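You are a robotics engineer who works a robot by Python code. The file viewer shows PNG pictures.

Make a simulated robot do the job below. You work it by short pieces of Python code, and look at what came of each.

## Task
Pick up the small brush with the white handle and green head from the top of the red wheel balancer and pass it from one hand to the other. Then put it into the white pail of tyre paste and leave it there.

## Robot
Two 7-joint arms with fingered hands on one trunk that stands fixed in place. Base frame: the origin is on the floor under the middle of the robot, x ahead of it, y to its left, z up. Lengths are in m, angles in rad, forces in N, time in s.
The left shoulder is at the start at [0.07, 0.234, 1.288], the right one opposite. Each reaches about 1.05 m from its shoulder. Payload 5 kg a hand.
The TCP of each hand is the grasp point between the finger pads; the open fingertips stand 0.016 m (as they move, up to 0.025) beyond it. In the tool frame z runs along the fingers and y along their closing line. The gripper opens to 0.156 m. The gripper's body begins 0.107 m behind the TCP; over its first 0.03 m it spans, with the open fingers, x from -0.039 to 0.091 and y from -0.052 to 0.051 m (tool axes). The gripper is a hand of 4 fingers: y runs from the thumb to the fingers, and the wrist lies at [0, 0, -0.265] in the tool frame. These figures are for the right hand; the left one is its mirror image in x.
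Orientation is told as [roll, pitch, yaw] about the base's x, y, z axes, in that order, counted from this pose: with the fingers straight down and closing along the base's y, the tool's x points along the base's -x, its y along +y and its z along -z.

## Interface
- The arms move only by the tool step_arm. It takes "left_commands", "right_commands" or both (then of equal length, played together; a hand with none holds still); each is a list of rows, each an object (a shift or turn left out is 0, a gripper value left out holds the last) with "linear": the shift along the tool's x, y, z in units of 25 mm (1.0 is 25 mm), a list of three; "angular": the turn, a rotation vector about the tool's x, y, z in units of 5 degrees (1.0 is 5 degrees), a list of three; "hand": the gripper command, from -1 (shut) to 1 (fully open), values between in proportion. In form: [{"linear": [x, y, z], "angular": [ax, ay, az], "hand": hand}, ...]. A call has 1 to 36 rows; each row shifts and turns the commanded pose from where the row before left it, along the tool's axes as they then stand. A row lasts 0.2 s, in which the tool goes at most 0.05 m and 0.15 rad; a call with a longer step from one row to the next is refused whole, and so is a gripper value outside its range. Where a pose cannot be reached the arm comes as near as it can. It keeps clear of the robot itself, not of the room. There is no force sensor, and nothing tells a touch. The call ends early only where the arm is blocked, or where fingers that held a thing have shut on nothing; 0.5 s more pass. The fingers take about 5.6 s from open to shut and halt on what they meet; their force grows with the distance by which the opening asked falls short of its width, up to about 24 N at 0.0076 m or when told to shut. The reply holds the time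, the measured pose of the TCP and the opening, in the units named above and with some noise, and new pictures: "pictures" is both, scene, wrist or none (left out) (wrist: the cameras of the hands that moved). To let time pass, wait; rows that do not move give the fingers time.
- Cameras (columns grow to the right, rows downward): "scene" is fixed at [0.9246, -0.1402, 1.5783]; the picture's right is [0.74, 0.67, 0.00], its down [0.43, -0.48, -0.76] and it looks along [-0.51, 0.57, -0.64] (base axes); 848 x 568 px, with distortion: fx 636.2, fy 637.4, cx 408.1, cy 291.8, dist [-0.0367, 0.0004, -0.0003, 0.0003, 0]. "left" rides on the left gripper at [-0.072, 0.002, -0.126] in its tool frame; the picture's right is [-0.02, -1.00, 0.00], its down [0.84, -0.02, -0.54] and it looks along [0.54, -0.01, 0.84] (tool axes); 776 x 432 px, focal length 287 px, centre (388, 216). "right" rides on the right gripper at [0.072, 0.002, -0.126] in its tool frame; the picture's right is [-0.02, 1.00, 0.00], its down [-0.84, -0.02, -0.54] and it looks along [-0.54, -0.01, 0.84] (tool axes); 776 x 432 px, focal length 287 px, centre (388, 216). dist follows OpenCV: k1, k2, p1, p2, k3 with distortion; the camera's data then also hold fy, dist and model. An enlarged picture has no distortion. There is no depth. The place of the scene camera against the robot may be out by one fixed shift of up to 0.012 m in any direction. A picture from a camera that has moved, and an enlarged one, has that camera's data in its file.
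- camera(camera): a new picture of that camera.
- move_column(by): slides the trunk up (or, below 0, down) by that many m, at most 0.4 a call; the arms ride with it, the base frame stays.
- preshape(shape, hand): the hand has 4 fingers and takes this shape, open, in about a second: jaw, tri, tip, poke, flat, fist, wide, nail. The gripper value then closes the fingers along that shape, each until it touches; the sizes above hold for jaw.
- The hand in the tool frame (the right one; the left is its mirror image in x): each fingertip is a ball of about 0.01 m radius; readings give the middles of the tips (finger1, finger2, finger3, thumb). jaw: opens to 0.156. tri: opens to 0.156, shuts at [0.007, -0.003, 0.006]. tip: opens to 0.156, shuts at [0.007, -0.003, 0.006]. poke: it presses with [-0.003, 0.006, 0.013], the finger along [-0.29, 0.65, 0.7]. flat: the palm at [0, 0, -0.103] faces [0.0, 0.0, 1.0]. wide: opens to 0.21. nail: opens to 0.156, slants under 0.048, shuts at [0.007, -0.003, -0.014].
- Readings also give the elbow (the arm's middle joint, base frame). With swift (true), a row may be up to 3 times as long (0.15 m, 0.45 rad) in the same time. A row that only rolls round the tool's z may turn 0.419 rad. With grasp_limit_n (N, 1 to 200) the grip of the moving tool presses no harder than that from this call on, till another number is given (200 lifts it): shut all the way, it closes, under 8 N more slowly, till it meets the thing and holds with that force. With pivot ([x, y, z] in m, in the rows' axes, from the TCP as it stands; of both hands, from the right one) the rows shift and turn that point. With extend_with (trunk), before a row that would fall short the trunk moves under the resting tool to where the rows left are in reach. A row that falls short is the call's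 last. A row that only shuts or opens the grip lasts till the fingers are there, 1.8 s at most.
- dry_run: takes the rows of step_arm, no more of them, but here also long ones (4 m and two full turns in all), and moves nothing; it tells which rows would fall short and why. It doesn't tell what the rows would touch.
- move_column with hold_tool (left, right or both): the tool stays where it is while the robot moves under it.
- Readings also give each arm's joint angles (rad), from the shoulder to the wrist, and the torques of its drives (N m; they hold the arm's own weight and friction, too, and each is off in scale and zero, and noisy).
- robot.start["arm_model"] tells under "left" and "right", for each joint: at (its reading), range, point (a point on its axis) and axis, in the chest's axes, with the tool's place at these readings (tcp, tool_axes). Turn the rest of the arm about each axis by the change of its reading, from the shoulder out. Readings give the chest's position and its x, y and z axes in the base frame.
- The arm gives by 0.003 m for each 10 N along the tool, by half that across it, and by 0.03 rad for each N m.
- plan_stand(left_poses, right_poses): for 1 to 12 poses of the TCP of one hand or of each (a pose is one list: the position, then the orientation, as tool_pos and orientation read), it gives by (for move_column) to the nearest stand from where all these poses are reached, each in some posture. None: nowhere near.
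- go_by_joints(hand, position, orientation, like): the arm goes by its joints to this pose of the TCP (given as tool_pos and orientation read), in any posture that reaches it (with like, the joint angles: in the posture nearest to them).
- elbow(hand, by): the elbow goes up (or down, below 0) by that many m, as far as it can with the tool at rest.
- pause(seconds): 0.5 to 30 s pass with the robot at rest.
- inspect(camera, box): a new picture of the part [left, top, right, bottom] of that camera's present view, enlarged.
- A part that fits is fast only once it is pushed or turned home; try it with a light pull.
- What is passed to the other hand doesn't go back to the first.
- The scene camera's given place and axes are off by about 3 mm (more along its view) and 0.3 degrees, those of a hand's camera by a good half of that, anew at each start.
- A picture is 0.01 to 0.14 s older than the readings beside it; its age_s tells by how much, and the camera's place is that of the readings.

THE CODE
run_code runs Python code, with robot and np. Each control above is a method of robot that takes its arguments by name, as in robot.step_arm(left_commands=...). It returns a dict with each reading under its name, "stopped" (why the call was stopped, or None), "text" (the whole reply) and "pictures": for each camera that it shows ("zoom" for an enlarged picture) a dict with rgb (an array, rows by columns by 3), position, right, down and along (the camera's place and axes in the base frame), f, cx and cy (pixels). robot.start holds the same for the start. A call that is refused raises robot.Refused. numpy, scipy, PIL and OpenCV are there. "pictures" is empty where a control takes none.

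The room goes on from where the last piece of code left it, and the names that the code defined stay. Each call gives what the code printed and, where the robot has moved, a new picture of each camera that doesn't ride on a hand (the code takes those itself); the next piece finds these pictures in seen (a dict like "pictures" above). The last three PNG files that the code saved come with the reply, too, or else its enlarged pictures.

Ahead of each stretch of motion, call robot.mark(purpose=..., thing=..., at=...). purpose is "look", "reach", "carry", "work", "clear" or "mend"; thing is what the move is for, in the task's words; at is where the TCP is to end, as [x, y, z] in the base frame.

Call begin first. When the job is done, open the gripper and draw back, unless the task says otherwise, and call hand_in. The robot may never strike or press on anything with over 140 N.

Request:
begin()

```text
The code runs in /workdir/runs/start0.
t: 0.0
left_tool_pos: [0.4949, 0.534, 1.2674]
left_orientation: [0.001, 0.001, -0.001]
left_gripper_width: 0.1559
left_shape: jaw
left_fingertips: [[-0.0217, 0.0881, 0.0067], [0.0221, 0.0879, 0.0066], [0.0223, -0.0882, 0.0059], [-0.0217, -0.0881, 0.0071]]
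left_joint angles: [0.161, 2.155, -0.127, 1.527, -0.997, 1.649, -1.677]
left_joint torques: [9.64, 21.08, 8.38, -4.6, 0.77, -0.16, -0.09]
left_elbow: [0.0716, 0.5286, 1.4834]
right_tool_pos: [0.5301, 0.0687, 1.2689]
right_orientation: [0.0, -0.001, -0.001]
right_gripper_width: 0.1559
right_shape: jaw
right_fingertips: [[0.0217, 0.0864, 0.0066], [-0.0222, 0.0867, 0.0056], [-0.0222, -0.0872, 0.0059], [0.0217, -0.0866, 0.0058]]
right_joint angles: [1.703, 0.29, -1.136, 1.731, 1.791, -2.011, -0.052]
right_joint torques: [26.82, 0.72, 11.26, -2.92, -1.02, 0.57, -0.09]
right_elbow: [0.4107, -0.3074, 1.3466]
trunk travel left (down, up): [-0.674, 0.266]
chest position: [-0.0, 0.0005, 1.2883]
chest axes: [[1.0, 0.0, -0.0001], [0.0, 1.0, -0.0002], [0.0001, 0.0002, 1.0]]
at 0 s; pictures: scene
```

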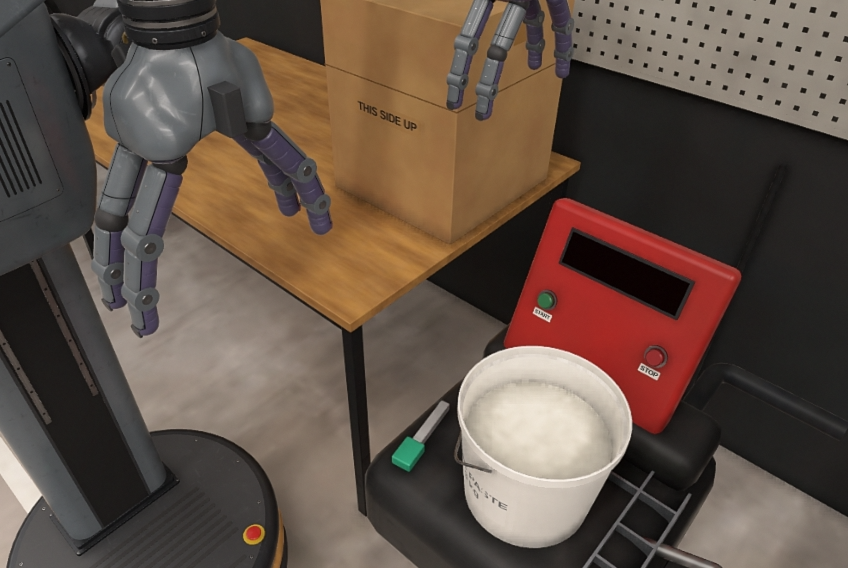

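```python
from PIL import Image
import json
print({k:v for k,v in robot.start.items() if k not in('pictures','text')})
P={}
for c in ['scene','left','right']:
    r=robot.camera(camera=c)
    p=r['pictures'][c]; P[c]=p
    print(c,{k:v for k,v in p.items() if k!='rgb'})
    if c!='scene': Image.fromarray(p['rgb']).save(c+'0.png')
r=robot.inspect(camera='scene',box=[360,380,510,480])
p=r['pictures']['zoom'];P['z']=p
print({k:v for k,v in p.items() if k!='rgb'})
Image.fromarray(p['rgb']).save('z0.png')
```

```text
{'stopped': None, 't': 0.0, 'left_tool_pos': [0.4949, 0.534, 1.2674], 'left_orientation': [0.001, 0.001, -0.001], 'left_gripper_width': 0.1559, 'left_shape': 'jaw', 'left_fingertips': [[-0.0217, 0.0881, 0.0067], [0.0221, 0.0879, 0.0066], [0.0223, -0.0882, 0.0059], [-0.0217, -0.0881, 0.0071]], 'left_joint angles': [0.161, 2.155, -0.127, 1.527, -0.997, 1.649, -1.677], 'left_joint torques': [9.64, 21.08, 8.38, -4.6, 0.77, -0.16, -0.09], 'left_elbow': [0.0716, 0.5286, 1.4834], 'right_tool_pos': [0.5301, 0.0687, 1.2689], 'right_orientation': [0.0, -0.001, -0.001], 'right_gripper_width': 0.1559, 'right_shape': 'jaw', 'right_fingertips': [[0.0217, 0.0864, 0.0066], [-0.0222, 0.0867, 0.0056], [-0.0222, -0.0872, 0.0059], [0.0217, -0.0866, 0.0058]], 'right_joint angles': [1.703, 0.29, -1.136, 1.731, 1.791, -2.011, -0.052], 'right_joint torques': [26.82, 0.72, 11.26, -2.92, -1.02, 0.57, -0.09], 'right_elbow': [0.4107, -0.3074, 1.3466], 'trunk travel left (down, up)': [-0.674, 0.266], 'chest position': [-0.0, 0.0005, 1.2883], 'chest axes': [[1.0, 0.0, -0.0001], [0.0, 1.0, -0.0002], [0.0001, 0.0002, 1.0]], 'arm_model': {'left': {'at': [0.16092, 2.15496, -0.12741, 1.52681, -0.99676, 1.64881, -1.67779], 'range': [[-1.15192, 2.96706], [-0.40143, 2.56563], [-2.56563, 2.56563], [0.03491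, 2.51327], [-2.86234, 2.86234], [-2.00713, 2.00713], [-3.00197, 3.00197]], 'point': [[0.0698, 0.1567, 0.0001], [0.0698, 0.2333, 0.0001], [0.0605, 0.3212, 0.0575], [0.0714, 0.5287, 0.1933], [0.2011, 0.5704, 0.2216], [0.4932, 0.5336, 0.2441], [0.4933, 0.5336, 0.1891]], 'axis': [[0.0, -1.0, -0.0002], [0.9871, 0.0, 0.1604], [0.0884, -0.8341, -0.5445], [0.0072, 0.5472, -0.837], [-0.9912, -0.1067, -0.0783], [-0.107, 0.9943, 0.0003], [-0.0003, -0.0003, 1.0]], 'slides': [False, False, False, False, False, False, False], 'tcp': [0.4933, 0.5337, -0.0205], 'tool_axes': [[-1.0, -0.0003, -0.0003], [-0.0003, 1.0, 0.0003], [0.0003, 0.0003, -1.0]]}, 'right': {'at': [1.70414, 0.2892, -1.13656, 1.73067, 1.79088, -2.0101, -0.05236], 'range': [[-1.15192, 2.96706], [-0.40143, 2.56563], [-2.56563, 2.56563], [0.03491, 2.51327], [-2.86234, 2.86234], [-2.00713, 2.00713], [-3.00197, 3.00197]], 'point': [[0.0698, -0.1573, 0.0001], [0.0698, -0.2339, 0.0], [0.17, -0.2639, 0.0135], [0.4102, -0.3055, 0.0596], [0.4484, -0.188, 0.1237], [0.5295, 0.0682, 0.246], [0.5295, 0.0682, 0.191]], 'axis': [[0.0, -1.0, -0.0002], [0.133, 0.0002, -0.9911], [0.95, -0.2852, 0.1274], [-0.2396, -0.4034, 0.8831], [0.0466, 0.9037, 0.4255], [0.9987, -0.0516, 0.0001], [0.0002, 0.0003, -1.0]], 'slides': [False, False, False, False, False, False, False], 'tcp': [0.5296, 0.0683, -0.0187], 'tool_axes': [[-1.0, -0.0007, -0.0002], [-0.0007, 1.0, 0.0003], [0.0002, 0.0003, -1.0]]}}}
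scene {'position': array([ 0.9246, -0.1402,  1.5783]), 'right': array([0.7419, 0.6705, 0.    ]), 'down': array([ 0.4319, -0.4779, -0.7649]), 'along': array([-0.5129,  0.5675, -0.6441]), 'f': 636.2, 'cx': 408.1, 'cy': 291.8, 'fy': 637.4, 'dist': array([-0.0367,  0.0004, -0.0003,  0.0003,  0.    ]), 'model': 'radial', 'age_s': 0.115}
left {'position': array([0.567 , 0.5384, 1.3928]), 'right': array([ 2.540e-02, -9.997e-01, -6.000e-04]), 'down': array([-0.8376, -0.0217,  0.5458]), 'along': array([-0.5456, -0.0134, -0.8379]), 'f': 287.1, 'cx': 388.0, 'cy': 216.0, 'age_s': 0.054}
right {'position': array([0.4576, 0.0704, 1.395 ]), 'right': array([ 0.0223,  0.9997, -0.0013]), 'down': array([ 0.8387, -0.018 ,  0.5443]), 'along': array([ 0.5441, -0.0133, -0.8389]), 'f': 287.1, 'cx': 388.0, 'cy': 216.0, 'age_s': 0.033}
{'position': array([ 0.9246, -0.1402,  1.5783]), 'right': array([0.7419, 0.6705, 0.    ]), 'down': array([ 0.4319, -0.4779, -0.7649]), 'along': array([-0.5129,  0.5675, -0.6441]), 'f': 3581.4, 'cx': 271.7, 'cy': -493.3, 'age_s': 0.115}
at 0 s; pictures: left0.png, right0.png, z0.png
```

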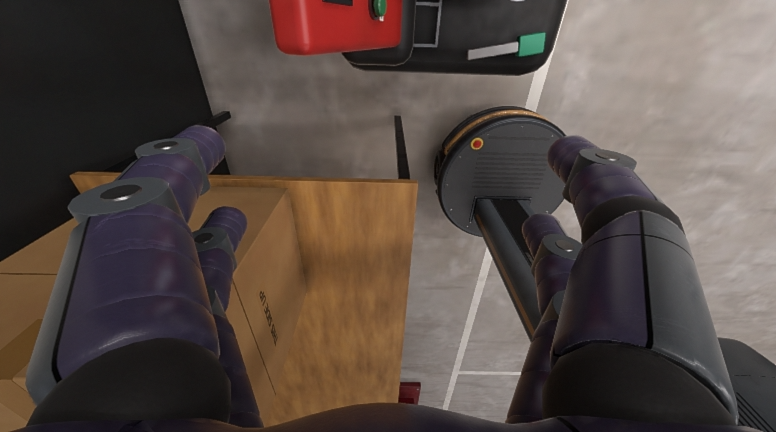

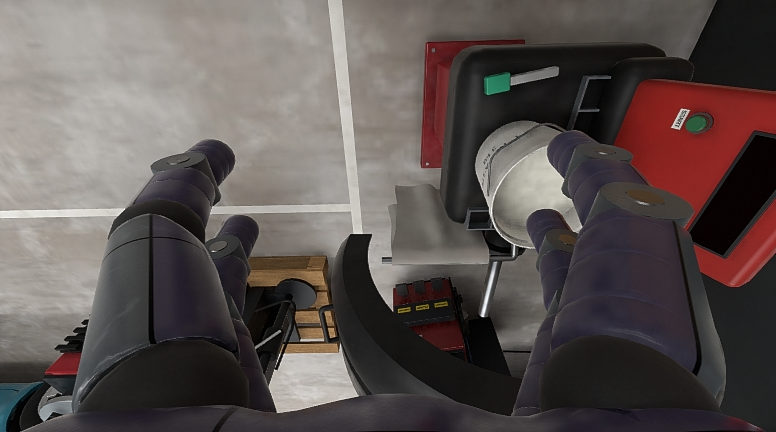

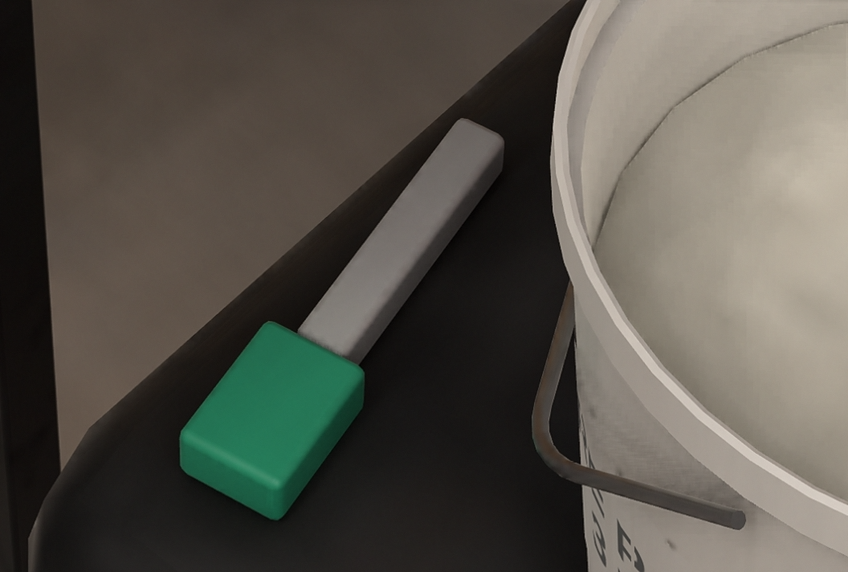

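```python
def zoom(c,box,name):
    r=robot.inspect(camera=c,box=box); p=r['pictures']['zoom']; P[name]=p
    Image.fromarray(p['rgb']).save(name+'.png'); print(name,p['rgb'].shape,p['f'],p['cx'],p['cy']); return p
zoom('left',[455,15,565,77],'zl');zoom('right',[465,50,575,112],'zr');zoom('scene',[400,320,730,560],'zp')
```

```text
zl (432, 776, 3) 2000.5 -462.1 1400.5
zr (432, 776, 3) 2000.5 -531.7 1156.6
zp (572, 848, 3) 1490.2 50.3 -65.9
at 0 s; pictures: zl.png, zr.png, zp.png
```

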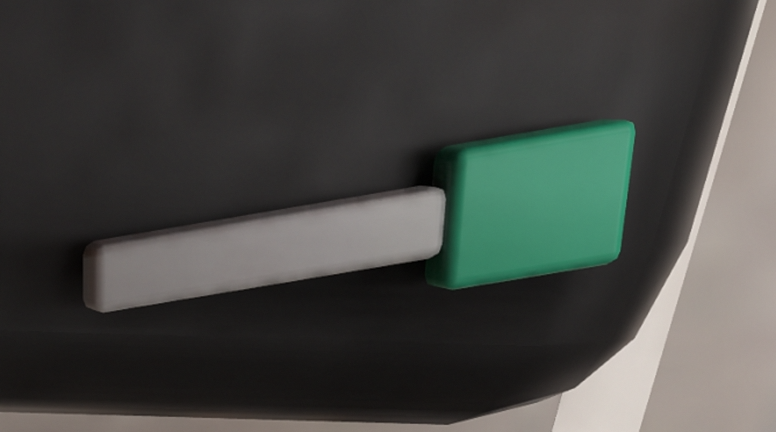

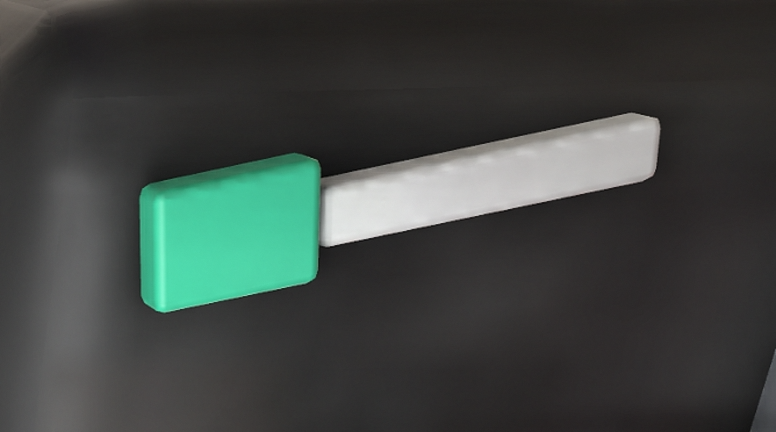

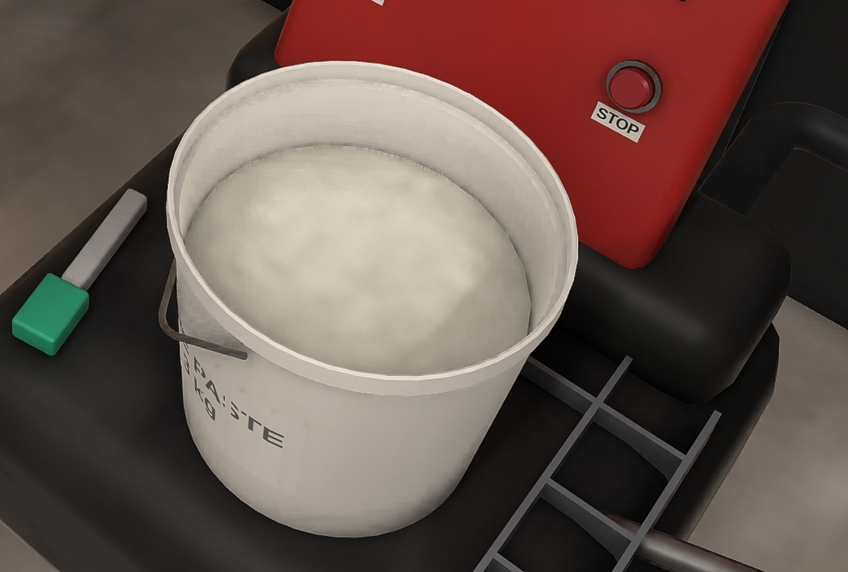

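```python
def ray(p,u,v):
    d=np.array(p['right'])*(u-p['cx'])/p['f']+np.array(p['down'])*(v-p['cy'])/p.get('fy',p['f'])+np.array(p['along'])
    return np.array(p['position']),d/np.linalg.norm(d)
def tri(rs):
    A=np.zeros((3,3));b=np.zeros(3)
    for o,d in rs:
        M=np.eye(3)-np.outer(d,d);A+=M;b+=M@o
    x=np.linalg.solve(A,b)
    return x,[round(float(np.linalg.norm(np.cross(x-o,d))),4) for o,d in rs]
def proj(p,x):
    d=np.array(x)-p['position'];z=d@p['along']
    return np.stack([p['cx']+p['f']*(d@p['right'])/z,p['cy']+p.get('fy',p['f'])*(d@p['down'])/z],-1)
def onz(p,u,v,z):
    o,d=ray(p,u,v);return o+d*(z-o[2])/d[2]
np.set_printoptions(precision=4,suppress=True)
pts={'A':[(270,323),(316,163),(450,287)],'B':[(362,370),(316,278),(460,152)],'C':[(280,487),(162,310),(633,123)],'D':[(182,437),(158,195),(618,260)],'E':[(462,120),(657,120),(101,310)],'F':[(502,138),(654,177),(100,245)],'G':[(299,331),(327,188),(441,257)],'H':[(345,355),(327,245),(443,192)]}
X={}
for k,v in pts.items():
    rs=[ray(P[n],*uv) for n,uv in zip(['z','zr','zl'],v)]
    X[k]=tri(rs)[0]
    print(k,*tri(rs),tri(rs[1:]))
Image.fromarray(P['right']['rgb'][90:290,440:640]).resize((800,800),Image.BICUBIC).save('a.png')
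zoom('right',[440,105,700,255],'zrp')
```

```text
A [0.5305 0.2978 0.7958] [0.0023, 0.0015, 0.0018] (array([0.5317, 0.2981, 0.7926]), [0.0003, 0.0003])
B [0.5595 0.3033 0.7962] [0.0031, 0.0012, 0.0026] (array([0.5612, 0.3039, 0.7927]), [0.0002, 0.0002])
C [0.5671 0.2619 0.7961] [0.0025, 0.001, 0.0021] (array([0.5685, 0.2622, 0.7932]), [0.0001, 0.0001])
D [0.5376 0.2561 0.7959] [0.0022, 0.0011, 0.0017] (array([0.5387, 0.2563, 0.7932]), [0.0001, 0.0001])
E [0.5226 0.3877 0.7936] [0.0023, 0.0012, 0.0018] (array([0.5237, 0.3883, 0.7906]), [0.0001, 0.0001])
F [0.5364 0.3903 0.7943] [0.0033, 0.001, 0.0029] (array([0.5381, 0.3914, 0.7909]), [0.0004, 0.0004])
G [0.5371 0.302  0.7949] [0.002, 0.0009, 0.0016] (array([0.5382, 0.3023, 0.7925]), [0.0001, 0.0001])
H [0.5514 0.305  0.7943] [0.0024, 0.001, 0.0018] (array([0.5526, 0.3055, 0.792 ]), [0.0001, 0.0001])
zrp (432, 776, 3) 826.9 -136.2 319.7
at 0 s; pictures: a.png, zrp.png
```

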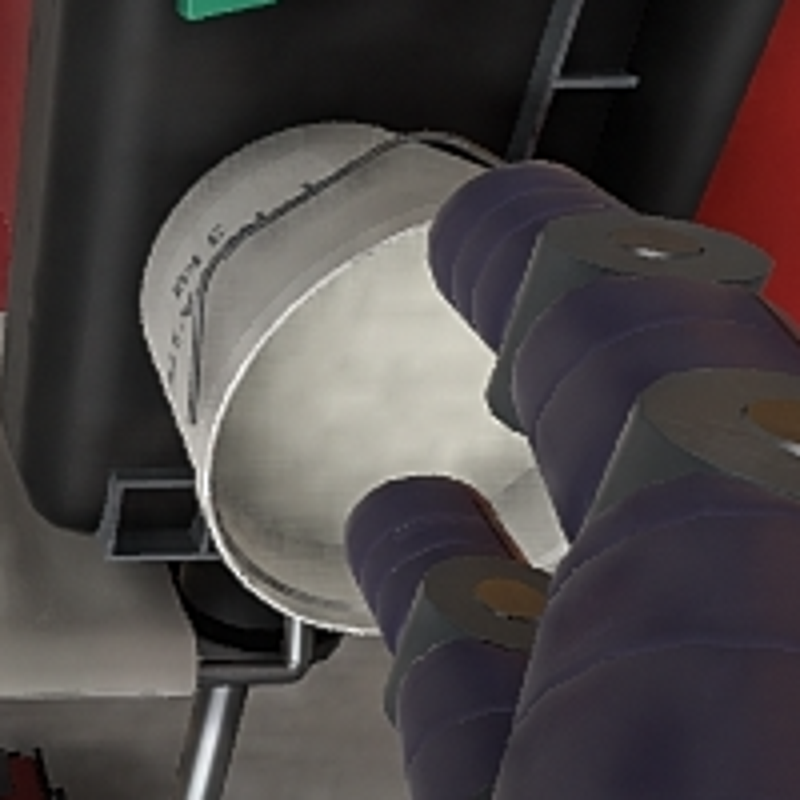

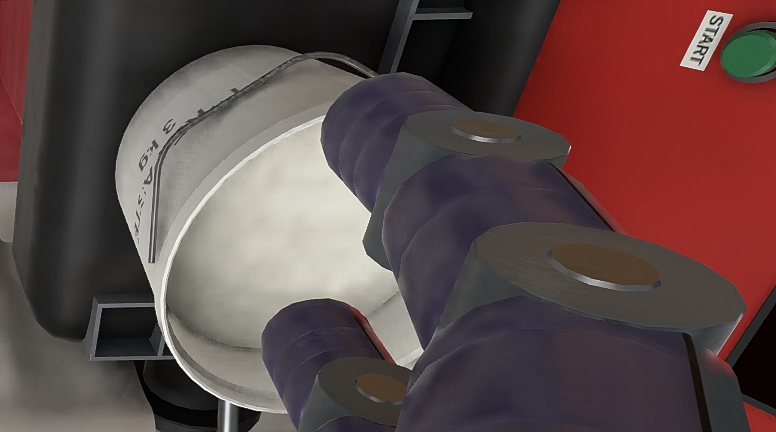

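```python
from scipy.optimize import least_squares
from scipy.spatial.transform import Rotation as Rot, Slerp
XH={k:tri([ray(P[n],*uv) for n,uv in zip(['zr','zl'],v[1:])])[0] for k,v in pts.items()}
offs=[]
for k,v in pts.items():
    o,d=ray(P['z'],*v[0]); e=XH[k]-o; offs.append(e-d*(e@d))
off=np.mean(offs,0);print(off)
for n in ['scene','z','zp']: P[n]['position']=np.array([0.9246,-0.1402,1.5783])+off
rimS=[(168,200),(185,135),(240,85),(340,61),(450,87),(540,160),(577,245),(560,310),(500,360),(400,379),(300,357),(220,300),(180,245)]
rimR=[(320,117),(260,147),(200,204),(167,265),(161,310),(175,355),(215,395),(270,412)]
def res(q):
    return [np.linalg.norm(onz(P[n],*uv,q[2])[:2]-q[:2])-q[3] for n,L in(('zp',rimS),('zrp',rimR)) for uv in L]
s=least_squares(res,[0.7,0.33,0.95,0.1]);print(s.x,s.fun);rim=s.x
# paste
ps=[(190,225),(225,180),(270,155),(340,144),(420,165),(490,215),(527,285)]
s=least_squares(lambda q:[np.linalg.norm(onz(P['zp'],*uv,q[0])[:2]-rim[:2])-q[1] for uv in ps],[.9,.08]);print('paste',s.x,s.fun)
bS=[(190,430),(215,480),(270,522),(340,537),(400,527),(440,500)];bR=[(117,165),(135,110),(180,65),(245,45),(290,53)]
s=least_squares(lambda q:[np.linalg.norm(onz(P[n],*uv,q[2])[:2]-q[:2])-q[3] for n,L in(('zp',bS),('zrp',bR)) for uv in L],[.7,.33,.78,.08]);print('base',s.x,s.fun)
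# head thickness
for z in [.772,.774,.776,.778,.78,.785,.79,.793]:
    print(z,proj(P['z'],[*XH['C'][:2],z]),proj(P['z'],[*XH['F'][:2],z]))
# console
print('start btn',tri([ray(P['scene'],546,300),ray(P['right'],697,123),ray(P['left'],381,8)]))
print('console TL',tri([ray(P['scene'],561,200),ray(P['left'],290,47)]))
print('table corner',tri([ray(P['scene'],351,322),ray(P['left'],418,182)]))
print('table corner2',tri([ray(P['scene'],580,163),ray(P['left'],72,174)]))
print('box corner',tri([ray(P['scene'],451,243),ray(P['left'],288,189)]))
zoom('scene',[60,0,400,350],'zh')
zoom('scene',[400,0,620,150],'zh2')
```

```text
[ 0.0044  0.0003 -0.002 ]
[0.7126 0.3499 0.9623 0.1052] [ 0.0006  0.0003  0.0002  0.0011 -0.0008 -0.0029  0.0004  0.0012  0.0008
  0.0003 -0.     -0.0018 -0.0004  0.0009  0.0008 -0.0006 -0.0005 -0.0004
 -0.0008  0.0004  0.0013]
paste [0.9035 0.0939] [ 0.0006 -0.0004 -0.0002  0.0012 -0.0004 -0.0005 -0.0003]
base [0.7106 0.3505 0.7686 0.084 ] [-0.0001  0.001   0.0005 -0.001  -0.0002  0.0007 -0.0006 -0.0004  0.0003
 -0.0003 -0.0001]
0.772 [279.981  535.0868] [504.2916 182.4352]
0.774 [279.9925 530.6194] [504.5857 177.912 ]
0.776 [280.004  526.1397] [504.8805 173.3773]
0.778 [280.0155 521.6475] [505.1761 168.8312]
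0.78 [280.0271 517.1428] [505.4724 164.2735]
0.785 [280.0561 505.826 ] [506.2166 152.8284]
0.79 [280.0854 494.43  ] [506.9654 141.3103]
0.793 [280.1031 487.554 ] [507.4171 134.364 ]
start btn (array([0.5903, 0.5487, 0.9392]), [0.001, 0.0005, 0.0011])
console TL (array([0.5468, 0.635 , 1.0588]), [0.003, 0.003])
table corner (array([0.2452, 0.4546, 0.7418]), [0.0016, 0.0016])
table corner2 (array([0.2383, 1.3263, 0.7284]), [0.0025, 0.0025])
box corner (array([0.2204, 0.7854, 0.7419]), [0.0016, 0.0016])
zh (572, 848, 3) 1022.4 715.7 477.0
zh2 (572, 848, 3) 2380.7 38.3 1102.1
at 0 s; pictures: zh.png, zh2.png
```

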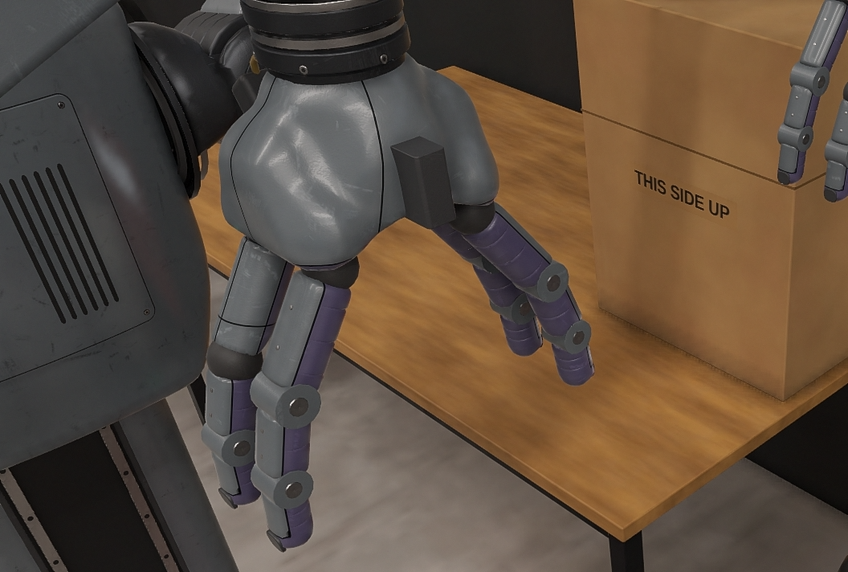

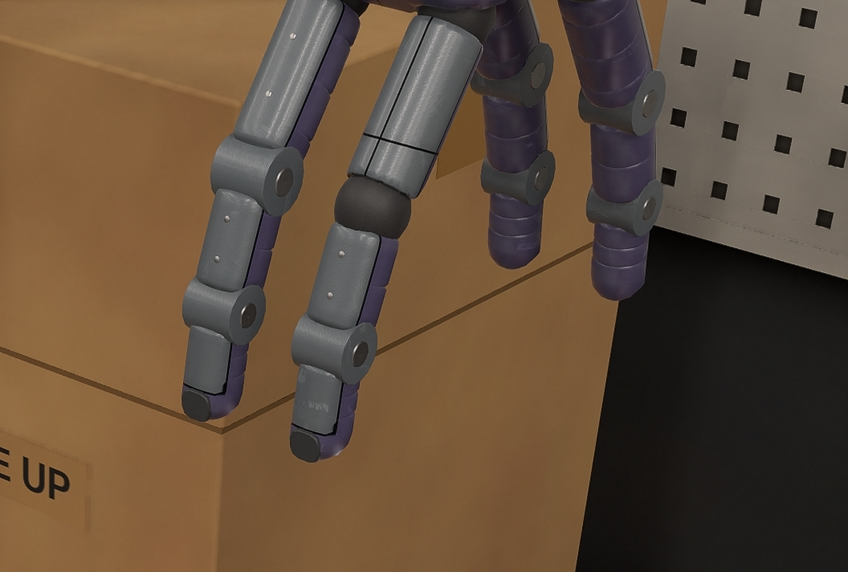

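```python
R0=np.diag([-1.,1,-1])
def R_of(o): return Rot.from_euler('xyz',o).as_matrix()@R0
def o_of(R): return Rot.from_matrix(R@R0.T).as_euler('xyz')
def unit(v): v=np.array(v,float); return v/np.linalg.norm(v)
tipc=(XH['C']+XH['D'])/2; endc=(XH['E']+XH['F'])/2
u=unit((endc-tipc)*[1,1,0]); print(tipc,endc,u,np.linalg.norm(endc-tipc))
def frame(u,lean):
    # tool x ~ -u ; lean>0: fingers point toward +u
    z=np.array([0,0,-1.])*np.cos(lean)+u*np.sin(lean)
    x=-u*np.cos(lean)+np.array([0,0,-1.])*np.sin(lean)
    return np.stack([x,np.cross(z,x),z],1)
RA=frame(u,np.radians(28)); RB=frame(u,0); RC=frame(u,np.radians(18))
print(o_of(RA),o_of(RB),o_of(RC))
print(robot.plan_stand(right_poses=[[.549,.285,.79,*o_of(RA)],[.53,.26,1.03,*o_of(RA)]],left_poses=[[.517,.335,1.03,*o_of(RB)],[.706,.38,.94,*o_of(RC)]])['text'])
# bail
print('bail end',tri([ray(P['zp'],245,355),ray(P['zrp'],153,262)]))
print('bail bend',tri([ray(P['zp'],165,328),ray(P['zrp'],163,148)]))
robot.mark(purpose='reach',thing='small brush with the white handle and green head',at=[.549,.285,.79])
S=robot.preshape(shape='tip',hand='right');print(S['text'])
```

```text
[0.5536 0.2592 0.7932] [0.5309 0.3899 0.7908] [-0.1715  0.9852 -0.    ] 0.13264542843311503
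[-0.     -0.4887  1.7432] [0.     0.     1.7432] [ 0.     -0.3142  1.7432]
by: -0.1
bail end (array([0.7122, 0.2443, 0.9419]), [0.0005, 0.0005])
bail bend (array([0.6551, 0.2547, 0.8979]), [0.0004, 0.0004])
t: 0.9
left_tool_pos: [0.4949, 0.534, 1.2673]
left_orientation: [0.001, 0.001, -0.001]
left_gripper_width: 0.1559
left_shape: jaw
left_fingertips: [[-0.0217, 0.0881, 0.0067], [0.0221, 0.0879, 0.0066], [0.0223, -0.0882, 0.0059], [-0.0217, -0.0881, 0.0071]]
left_joint angles: [0.161, 2.155, -0.127, 1.527, -0.997, 1.649, -1.677]
left_joint torques: [9.47, 21.32, 8.44, -4.55, 0.76, -0.16, -0.11]
left_elbow: [0.0716, 0.5286, 1.4834]
right_tool_pos: [0.5301, 0.0687, 1.2689]
right_orientation: [0.0, -0.001, -0.001]
right_gripper_width: 0.1559
right_shape: tip
right_fingertips: [[0.0217, 0.0864, 0.0066], [-0.0222, 0.0867, 0.0056], [-0.0222, -0.0872, 0.0059], [0.0217, -0.0866, 0.0058]]
right_joint angles: [1.703, 0.29, -1.136, 1.731, 1.791, -2.011, -0.052]
right_joint torques: [26.86, 0.48, 11.21, -2.9, -1.05, 0.57, -0.07]
right_elbow: [0.4107, -0.3074, 1.3466]
trunk travel left (down, up): [-0.674, 0.266]
chest position: [-0.0, 0.0005, 1.2883]
chest axes: [[1.0, 0.0, -0.0002], [0.0, 1.0, -0.0002], [0.0002, 0.0002, 1.0]]
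at 1 s; pictures: scene
```

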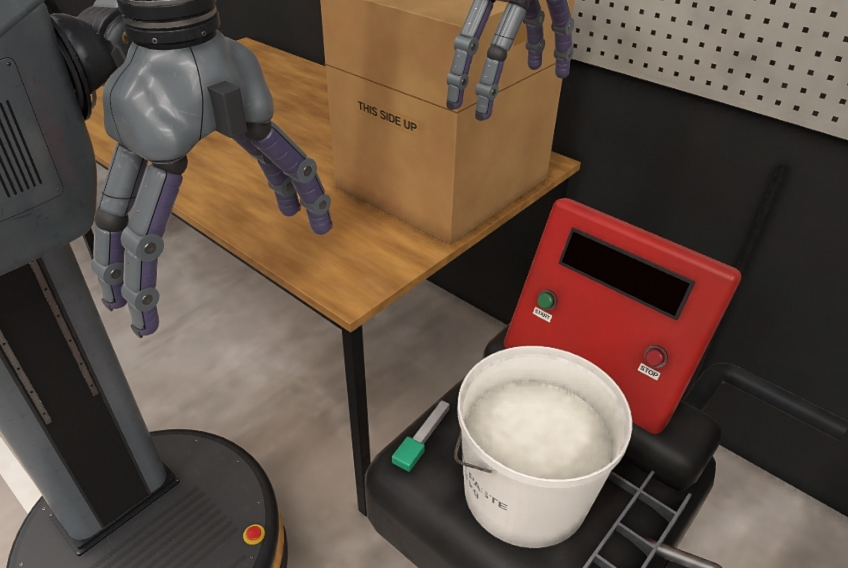

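```python
from scipy.interpolate import CubicSpline
def pose(h,S_=None):
    s=S_ or S
    return np.array(s[h+'_tool_pos']),R_of(s[h+'_orientation'])
def g(w): return float(np.clip(2*w/0.156-1,-1,1))
def ease(t): return t*t*(3-2*t)
def bez(C,t):
    C=[np.array(c,float) for c in C]
    while len(C)>1: C=[a*(1-t)+b*t for a,b in zip(C[:-1],C[1:])]
    return C[0]
def path(C,Ra,Rb,n,rot_end=1.0):
    sl=Slerp([0,1],Rot.from_matrix([Ra,Rb]))
    return [(bez(C,ease(i/n)),sl(ease(min(1,i/n/rot_end))).as_matrix()) for i in range(n+1)]
def rows(ps,hand=None):
    out=[]
    for i,((p,R),(q,Q)) in enumerate(zip(ps[:-1],ps[1:])):
        l=R.T@(q-p); a=Rot.from_matrix(R.T@Q).as_rotvec()
        assert np.linalg.norm(l)<0.05 and np.linalg.norm(a)<0.15,(l,a)
        r={'linear':(l/0.025).tolist(),'angular':(np.degrees(a)/5).tolist()}
        if hand is not None: r['hand']=float(hand[i] if hasattr(hand,'__len__') else hand)
        out.append(r)
    return out
def show(s,hs=('left','right')):
    print('t',s['t'],'stopped',s['stopped'],'chest',s.get('chest position'))
    for h in hs:
        for k in ['tool_pos','orientation','gripper_width','fingertips','joint angles','joint torques','elbow']: print(h,k,s.get(h+'_'+k))
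p,R=pose('right')
ps=path([p,[.52,.2,1.0],[.549,.285,.79]],R,RA,26)
print(robot.dry_run(right_commands=rows(ps))['text'])
```

```text
every row is in reach
right fingertips at the last pose, as now bent (base frame): [[0.465, 0.254, 0.775], [0.458, 0.292, 0.795], [0.63, 0.322, 0.795], [0.637, 0.284, 0.774]]
at 1 s; pictures: scene
```

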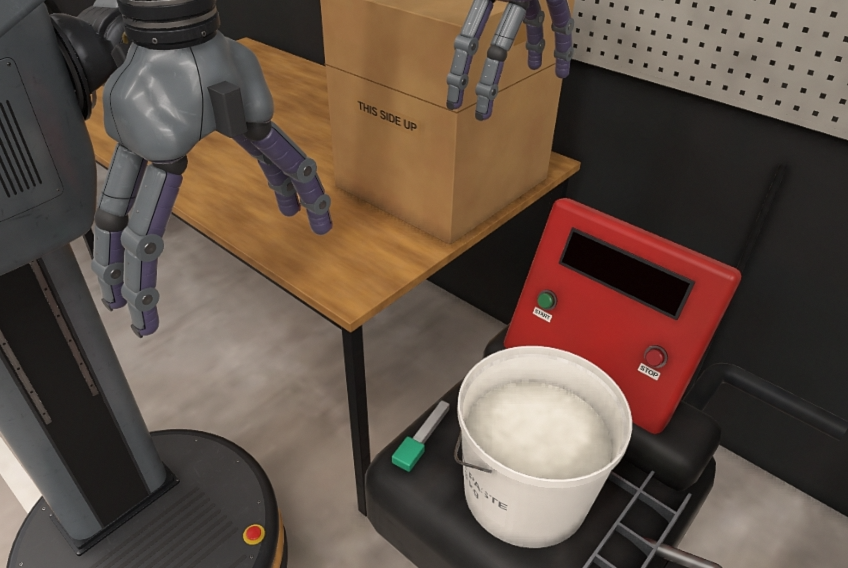

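```python
for kw in [dict(right_poses=[[.549,.285,.79,*o_of(RA)]]),dict(right_poses=[[.53,.26,1.03,*o_of(RA)]]),dict(left_poses=[[.517,.335,1.03,*o_of(RB)]]),dict(left_poses=[[.706,.38,.94,*o_of(RC)]])]:
    print(robot.plan_stand(**kw)['text'])
pl,Rl=pose('left')
ps=path([pl,[.51,.36,1.2],[.517,.335,1.03]],Rl,RB,18)+path([[.517,.335,1.03],[.7,.38,1.08],[.706,.38,.94]],RB,RC,14)[1:]
print(robot.dry_run(left_commands=rows(ps))['text'])
ps=path([p,[.52,.2,1.0],[.549,.285,.785]],R,RA,22)+path([[.549,.285,.785],[.53,.26,1.03]],RA,RA,10)[1:]
print(robot.dry_run(right_commands=rows(ps))['text'])
```

```text
by: -0.2
by: 0.0
by: 0.0
by: -0.1
every row is in reach
left fingertips at the last pose, as now bent (base frame): [[0.615, 0.387, 0.941], [0.622, 0.346, 0.928], [0.795, 0.376, 0.928], [0.788, 0.418, 0.941]]
every row is in reach
right fingertips at the last pose, as now bent (base frame): [[0.447, 0.228, 1.015], [0.44, 0.267, 1.035], [0.611, 0.297, 1.035], [0.618, 0.258, 1.014]]
at 1 s; pictures: scene
```

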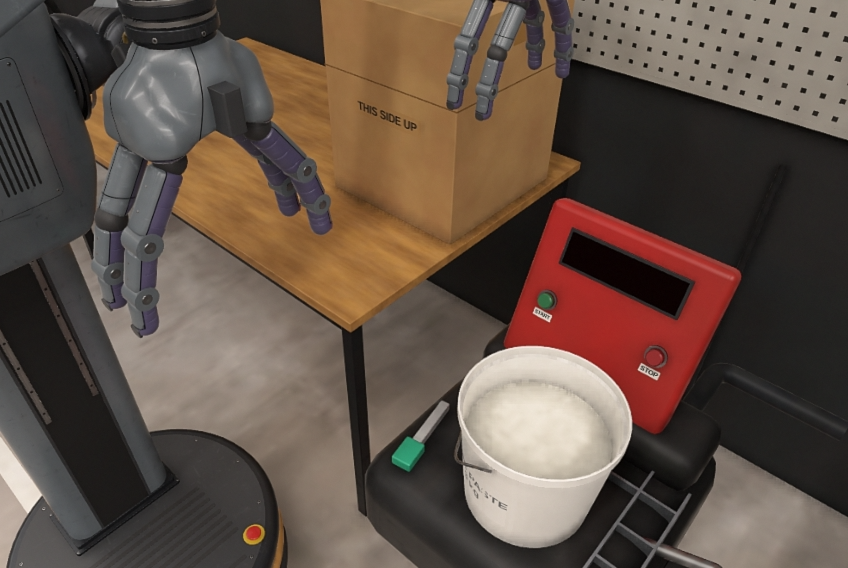

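```python
p,R=pose('right')
pre=np.array([.532,.217,.895])
ps=path([p,[.53,.13,1.06],pre],R,RA,21)
S=robot.step_arm(right_commands=rows(ps,g(0.056)),pictures='wrist');show(S,['right'])
P['r1']=S['pictures']['right'];Image.fromarray(P['r1']['rgb']).save('r1.png')
zoom('scene',[240,330,500,510],'zs1')
```

```text
t 5.6 stopped None chest [-0.0001, 0.0005, 1.2885]
right tool_pos [0.5312, 0.2174, 0.8951]
right orientation [0.002, -0.484, 1.742]
right gripper_width 0.0551
right fingertips [[0.0214, 0.0368, 0.0062], [-0.0218, 0.0371, 0.0063], [-0.0214, -0.0368, 0.0069], [0.0219, -0.0381, 0.006]]
right joint angles [1.25, 0.305, -1.59, 1.726, 1.414, -1.045, -1.929]
right joint torques [27.55, -2.24, 12.77, 2.58, -1.05, 1.29, -0.08]
right elbow [0.3956, -0.3092, 1.1797]
zs1 (572, 848, 3) 2006.0 545.3 -120.2
at 6 s; pictures: scene, r1.png, zs1.png
```

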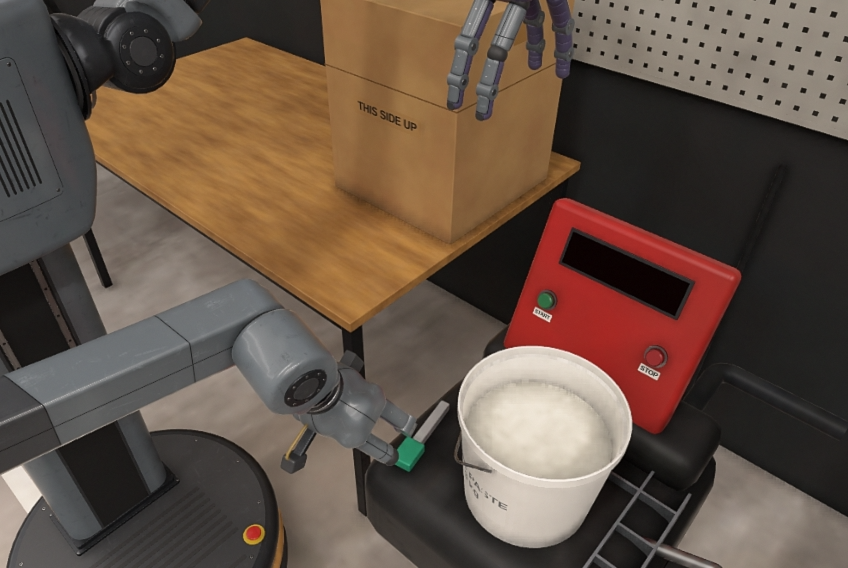

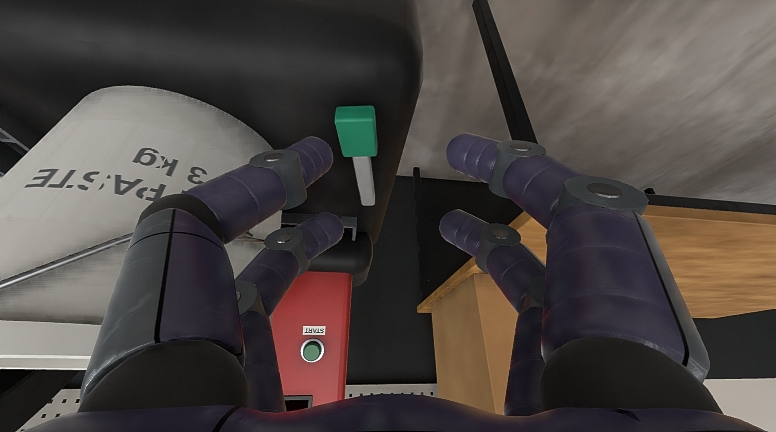

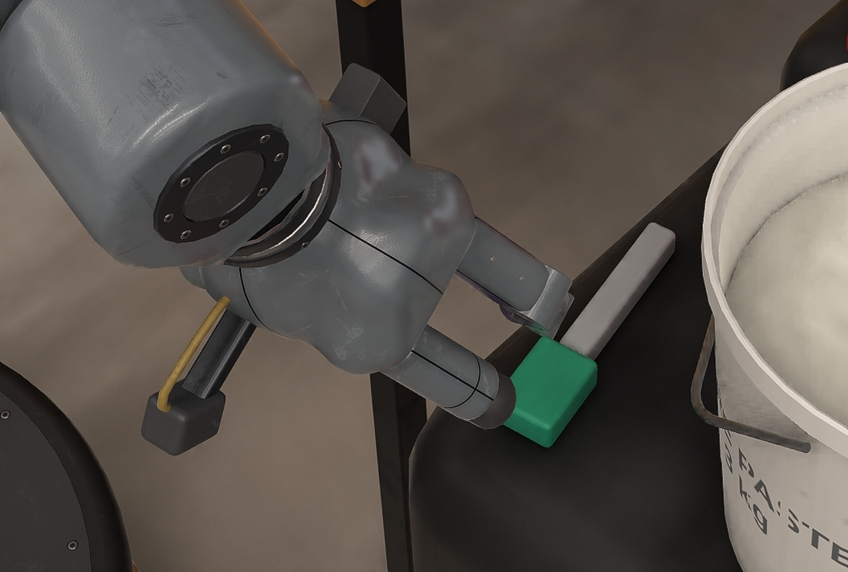

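```python
P['zs1']['position']=np.array([0.9246,-0.1402,1.5783])+off
zoom('right',[260,95,460,215],'zr1')
zoom('right',[150,120,390,330],'zr1b')
def onplane(p,uv,q,n):
    o,d=ray(p,*uv);return o+d*((np.array(q)-o)@n)/(d@n)
a=np.array([.7122,.2443,.9419]);b=np.array([.6551,.2547,.8979]);n=unit(np.cross([0,1,0],b-a))
for uv in [(163,148),(185,122),(240,92),(300,55),(340,58),(375,75)]:
    x=onplane(P['zrp'],uv,a,n);print(x,np.linalg.norm(x[:2]-rim[:2]),proj(P['r1'],x), 'rel',(x-[.5475,.294,.79])@RB)
p,R=pose('right')
for uv in [(272,158),(523,149),(603,190),(648,200)]:
    x=onplane(P['r1'],uv,p+R[:,0]*0.036,R[:,0]);print(uv,R.T@(x-p))
for uv in [(680,240),(705,370),(130,230),(85,380)]:
    x=onplane(P['r1'],uv,p+R[:,0]*0.028,R[:,0]);print(uv,R.T@(x-p))
```

```text
zr1 (432, 776, 3) 1033.6 488.8 435.6
zr1b (432, 776, 3) 590.6 630.7 197.5
[0.655  0.2543 0.8978] 0.11166120703911388 [158.6528 222.2989] rel [ 0.0576 -0.099  -0.1078]
[0.6419 0.2689 0.8877] 0.10752423612390508 [200.1314 220.1871] rel [ 0.0409 -0.0887 -0.0977]
[0.6271 0.3045 0.8763] 0.09681066138117007 [245.1581 230.1866] rel [ 0.0033 -0.0802 -0.0863]
[0.6087 0.3436 0.8621] 0.10411144045120803 [282.1656 236.2662] rel [-0.0384 -0.0688 -0.0721]
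[0.6107 0.3687 0.8637] 0.10363445984156185 [284.0794 248.3543] rel [-0.0628 -0.075  -0.0737]
[0.6198 0.39   0.8707] 0.10103586648883998 [277.0722 262.2569] rel [-0.0822 -0.0877 -0.0807]
(272, 158) [ 0.036  -0.0392 -0.0326]
(523, 149) [ 0.036   0.0496 -0.0292]
(603, 190) [ 0.036   0.0584 -0.0606]
(648, 200) [ 0.036   0.066  -0.0662]
(680, 240) [ 0.028   0.073  -0.0722]
(705, 370) [ 0.028   0.0502 -0.1039]
(130, 230) [ 0.028  -0.0701 -0.0636]
(85, 380) [ 0.028  -0.046  -0.1044]
at 6 s; pictures: zr1.png, zr1b.png
```

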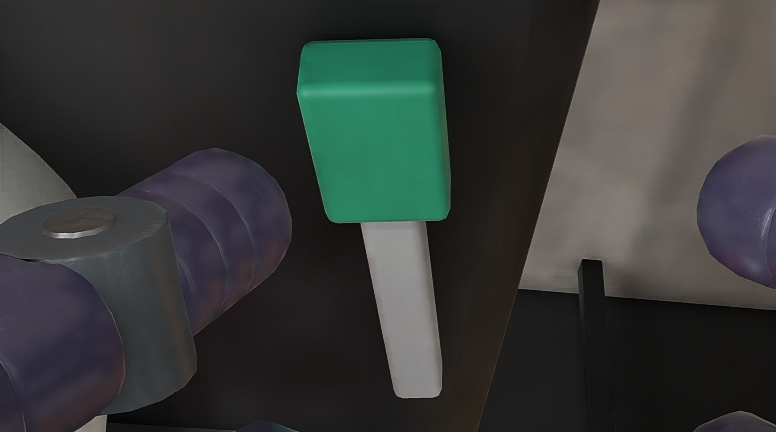

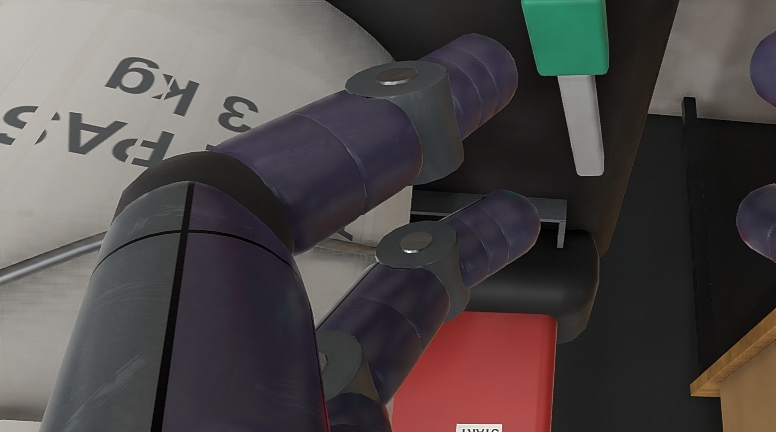

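```python
import cv2, itertools
def gmask(p):
    a=p['rgb'].astype(int); m=((a[...,1]-a[...,0]>14)&(a[...,1]>a[...,2])).astype(np.uint8)
    n,l,st,_=cv2.connectedComponentsWithStats(m); k=1+np.argmax(st[1:,4]); return np.argwhere(l==k)[:,::-1]
th=np.linspace(0,2*np.pi,48,endpoint=False);Dd=np.stack([np.cos(th),np.sin(th)],1)
sph=np.random.RandomState(0).randn(150,3);sph/=np.linalg.norm(sph,axis=1)[:,None]
sg=np.array(list(itertools.product([-1,1],repeat=3)))
def box(c,Rb,dim,r): return c+((sg*(np.array(dim)/2-r))[:,None]+r*sph[None]).reshape(-1,3)@Rb.T
names=['zl','zr','zr1','z'];sup={n:(gmask(P[n])@Dd.T).max(0)+.5 for n in names}
def res(q):
    Rb=Rot.from_euler('yz',[q[4],q[3]]).as_matrix();B=box(q[:3],Rb,q[5:8],q[8])
    o=[(proj(P[n],B+(q[9:12] if n=='z' else 0))@Dd.T).max(0)-sup[n] for n in names]
    return np.concatenate(o+[q[9:12]*300])
s=least_squares(res,[.55,.28,.785,1.743,0,.045,.032,.016,.002,0,0,0],x_scale=[.001]*3+[.02]*2+[.001]*7);print(s.x,np.std(s.fun));hq=s.x
for k,uv in dict(C=(302,92),D=(440,89),B=(330,221),A=(447,218),F=(396,397),E=(439,396)).items():
    print(k,tri([ray(P['zr1'],*uv),ray(P['zr'],*pts[k][1]),ray(P['zl'],*pts[k][2])]))
# balancer's near edge
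for uv in [(441,200),(447,120),(452,60),(465,45)]: print(onz(P['right'],*uv,.76))
```

```text
[ 0.549   0.2799  0.7877  1.7385 -0.055   0.0457  0.033   0.0177  0.0039
 -0.0012  0.002  -0.0052] 4.137904122674252
C (array([0.5672, 0.2624, 0.7945]), [0.0024, 0.0012, 0.0015])
D (array([0.5373, 0.2565, 0.7953]), [0.0028, 0.0016, 0.0016])
B (array([0.56  , 0.3042, 0.7948]), [0.0022, 0.0012, 0.0015])
A (array([0.5304, 0.2982, 0.7953]), [0.0025, 0.0017, 0.0014])
F (array([0.5368, 0.3913, 0.7936]), [0.0024, 0.0012, 0.0019])
E (array([0.5226, 0.3882, 0.7938]), [0.0023, 0.0016, 0.0016])
[0.8238 0.1962 0.76  ]
[0.6244 0.1936 0.76  ]
[0.5098 0.1931 0.76  ]
[0.4852 0.2153 0.76  ]
at 6 s; pictures: none, as the robot has not moved
```

```python
def overlay(p,sets,name,sc=1):
    im=cv2.resize(p['rgb'].copy(),None,fx=sc,fy=sc,interpolation=cv2.INTER_CUBIC)
    for B in sets:
        h=cv2.convexHull(np.round(proj(p,B)*sc).astype(np.int32)); cv2.polylines(im,[h],True,(255,255,0),1)
    Image.fromarray(im).save(name)
sph2=np.random.RandomState(1).randn(1500,3);sph2/=np.linalg.norm(sph2,axis=1)[:,None]
def tips(h,s=None):
    s=s or S;p,R=pose(h,s);return p+np.array(s[h+'_fingertips'])@R.T
zoom('right',[270,95,530,260],'zr1c')
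overlay(P['zr1c'],[t+.01*sph2 for t in tips('right')],'o1.png',2)
def adj(p,e):
    M=np.stack([p['right'],p['down'],p['along']],1);M2=M@Rot.from_rotvec(e[3:]).as_matrix()
    q=dict(p);q['position']=p['position']+M@e[:3];q['right'],q['down'],q['along']=M2.T;return q
cam={'zl':0,'zr':1,'zr1':1,'z':2}
def res(q):
    Rb=Rot.from_euler('yz',[q[4],q[3]]).as_matrix();B=box(q[:3],Rb,q[5:8],q[8]);E=q[9:].reshape(3,6)
    o=[((proj(adj(P[n],E[cam[n]]),B)@Dd.T).max(0)-sup[n])/6 for n in names]
    return np.concatenate(o+[(E/np.array([[.0015]*3+[.003]*3]*2+[[.006]*3+[.005]*3])).ravel()])
s=least_squares(res,[.55,.28,.785,1.743,0,.045,.032,.016,.002]+[0]*18,x_scale=.001);print(s.x[:9],s.x[9:].reshape(3,6),np.std(s.fun)*6);hq=s.x
print(np.sqrt(np.diag(np.linalg.inv(s.jac.T@s.jac)))[:9])
overlay(adj(P['zr1'],hq[15:21]),[box(hq[:3],Rot.from_euler('yz',[hq[4],hq[3]]).as_matrix(),hq[5:8],hq[8])],'o2.png')
```

```text
zr1c (432, 776, 3) 751.7 356.6 316.8
[ 0.5476  0.2787  0.7875  1.7432 -0.0297  0.0455  0.0326  0.0174  0.0033] [[ 0.0005  0.001   0.0002 -0.0023  0.001   0.0016]
 [-0.0006 -0.001  -0.0003  0.0018  0.0004  0.0002]
 [-0.0015 -0.0009 -0.0015  0.0005 -0.0009  0.0002]] 0.8817576572599689
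[0.0008 0.0013 0.0022 0.0109 0.0425 0.0012 0.0008 0.0022 0.0013]
at 6 s; pictures: zr1c.png, o1.png, o2.png
```

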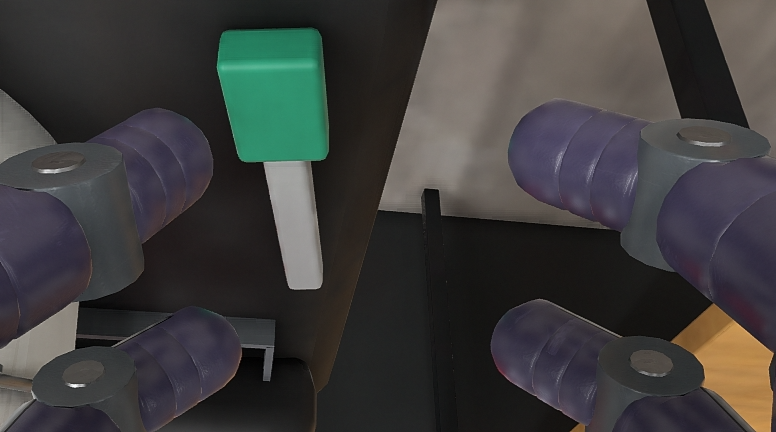

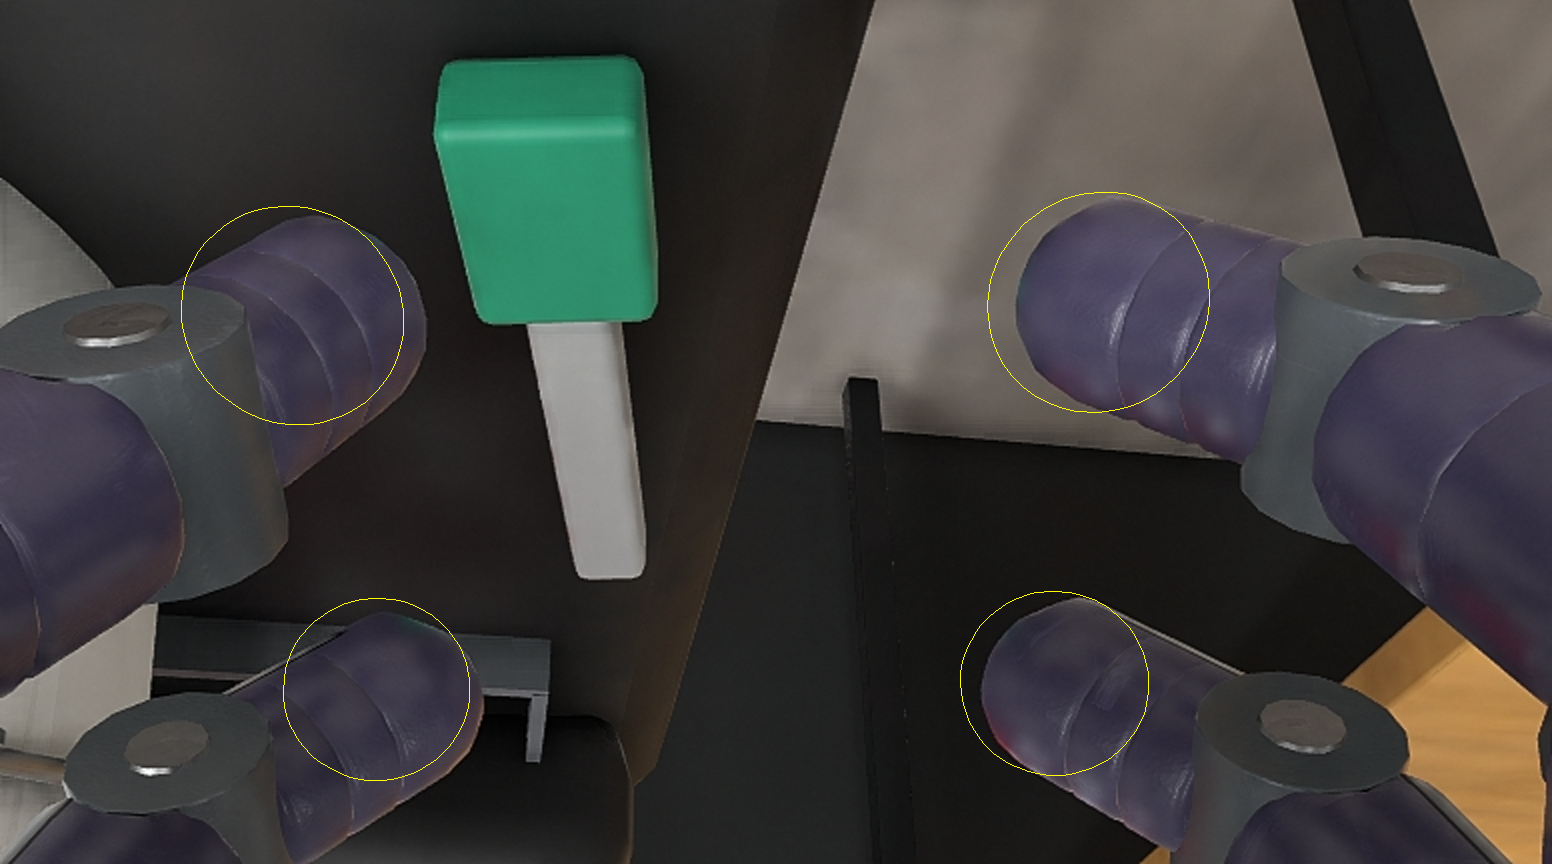

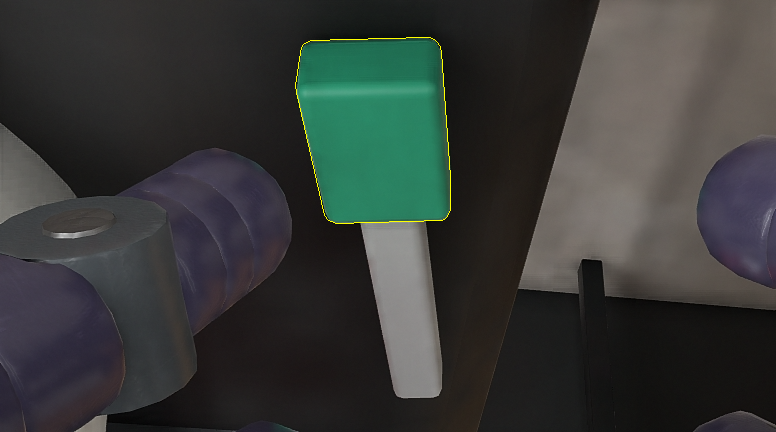

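```python
RA=frame(u,np.radians(60))
ball=np.array([.5485,.282,.7905]); tA=ball-RA@[.0217,0,.006]
p,R=pose('right')
ps=path([p,[.553,.235,.865],tA+[.002,-.012,.03],tA],R,RA,14,rot_end=.85)
rw=rows(ps,g(.048));d=robot.dry_run(right_commands=rw)['text'];print(tA,d)
if 'every row' in d:
    robot.mark(purpose='reach',thing='small brush with the white handle and green head',at=tA.tolist())
    S=robot.step_arm(right_commands=rw,pictures='wrist');show(S,['right']);print(tips('right'))
    P['r2']=S['pictures']['right'];Image.fromarray(P['r2']['rgb']).save('r2.png')
    zoom('right',[270,95,530,260],'zr2');zoom('scene',[330,380,510,500],'zs2')
```

```text
[0.5475 0.2876 0.8123] every row is in reach
right fingertips at the last pose, as now bent (base frame): [[0.512, 0.276, 0.79], [0.508, 0.298, 0.828], [0.581, 0.311, 0.828], [0.586, 0.288, 0.791]]
t 8.6 stopped None chest [-0.0, 0.0005, 1.2885]
right tool_pos [0.5476, 0.2886, 0.813]
right orientation [-0.006, -1.053, 1.751]
right gripper_width 0.0474
right fingertips [[0.0218, 0.0332, 0.006], [-0.0224, 0.0325, 0.0058], [-0.0223, -0.0342, 0.0072], [0.0215, -0.0337, 0.0059]]
right joint angles [0.859, 0.209, -1.353, 1.349, 1.782, -0.731, -2.683]
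right joint torques [26.88, -5.26, 9.05, 7.21, -0.05, 1.25, -0.13]
right elbow [0.3428, -0.2739, 1.0632]
[[0.5159 0.2773 0.791 ]
 [0.5127 0.2988 0.8295]
 [0.5782 0.3116 0.8289]
 [0.5818 0.289  0.7915]]
zr2 (432, 776, 3) 751.7 356.6 316.8
zs2 (572, 848, 3) 2983.7 367.9 -410.6
at 9 s; pictures: scene, r2.png, zr2.png, zs2.png
```

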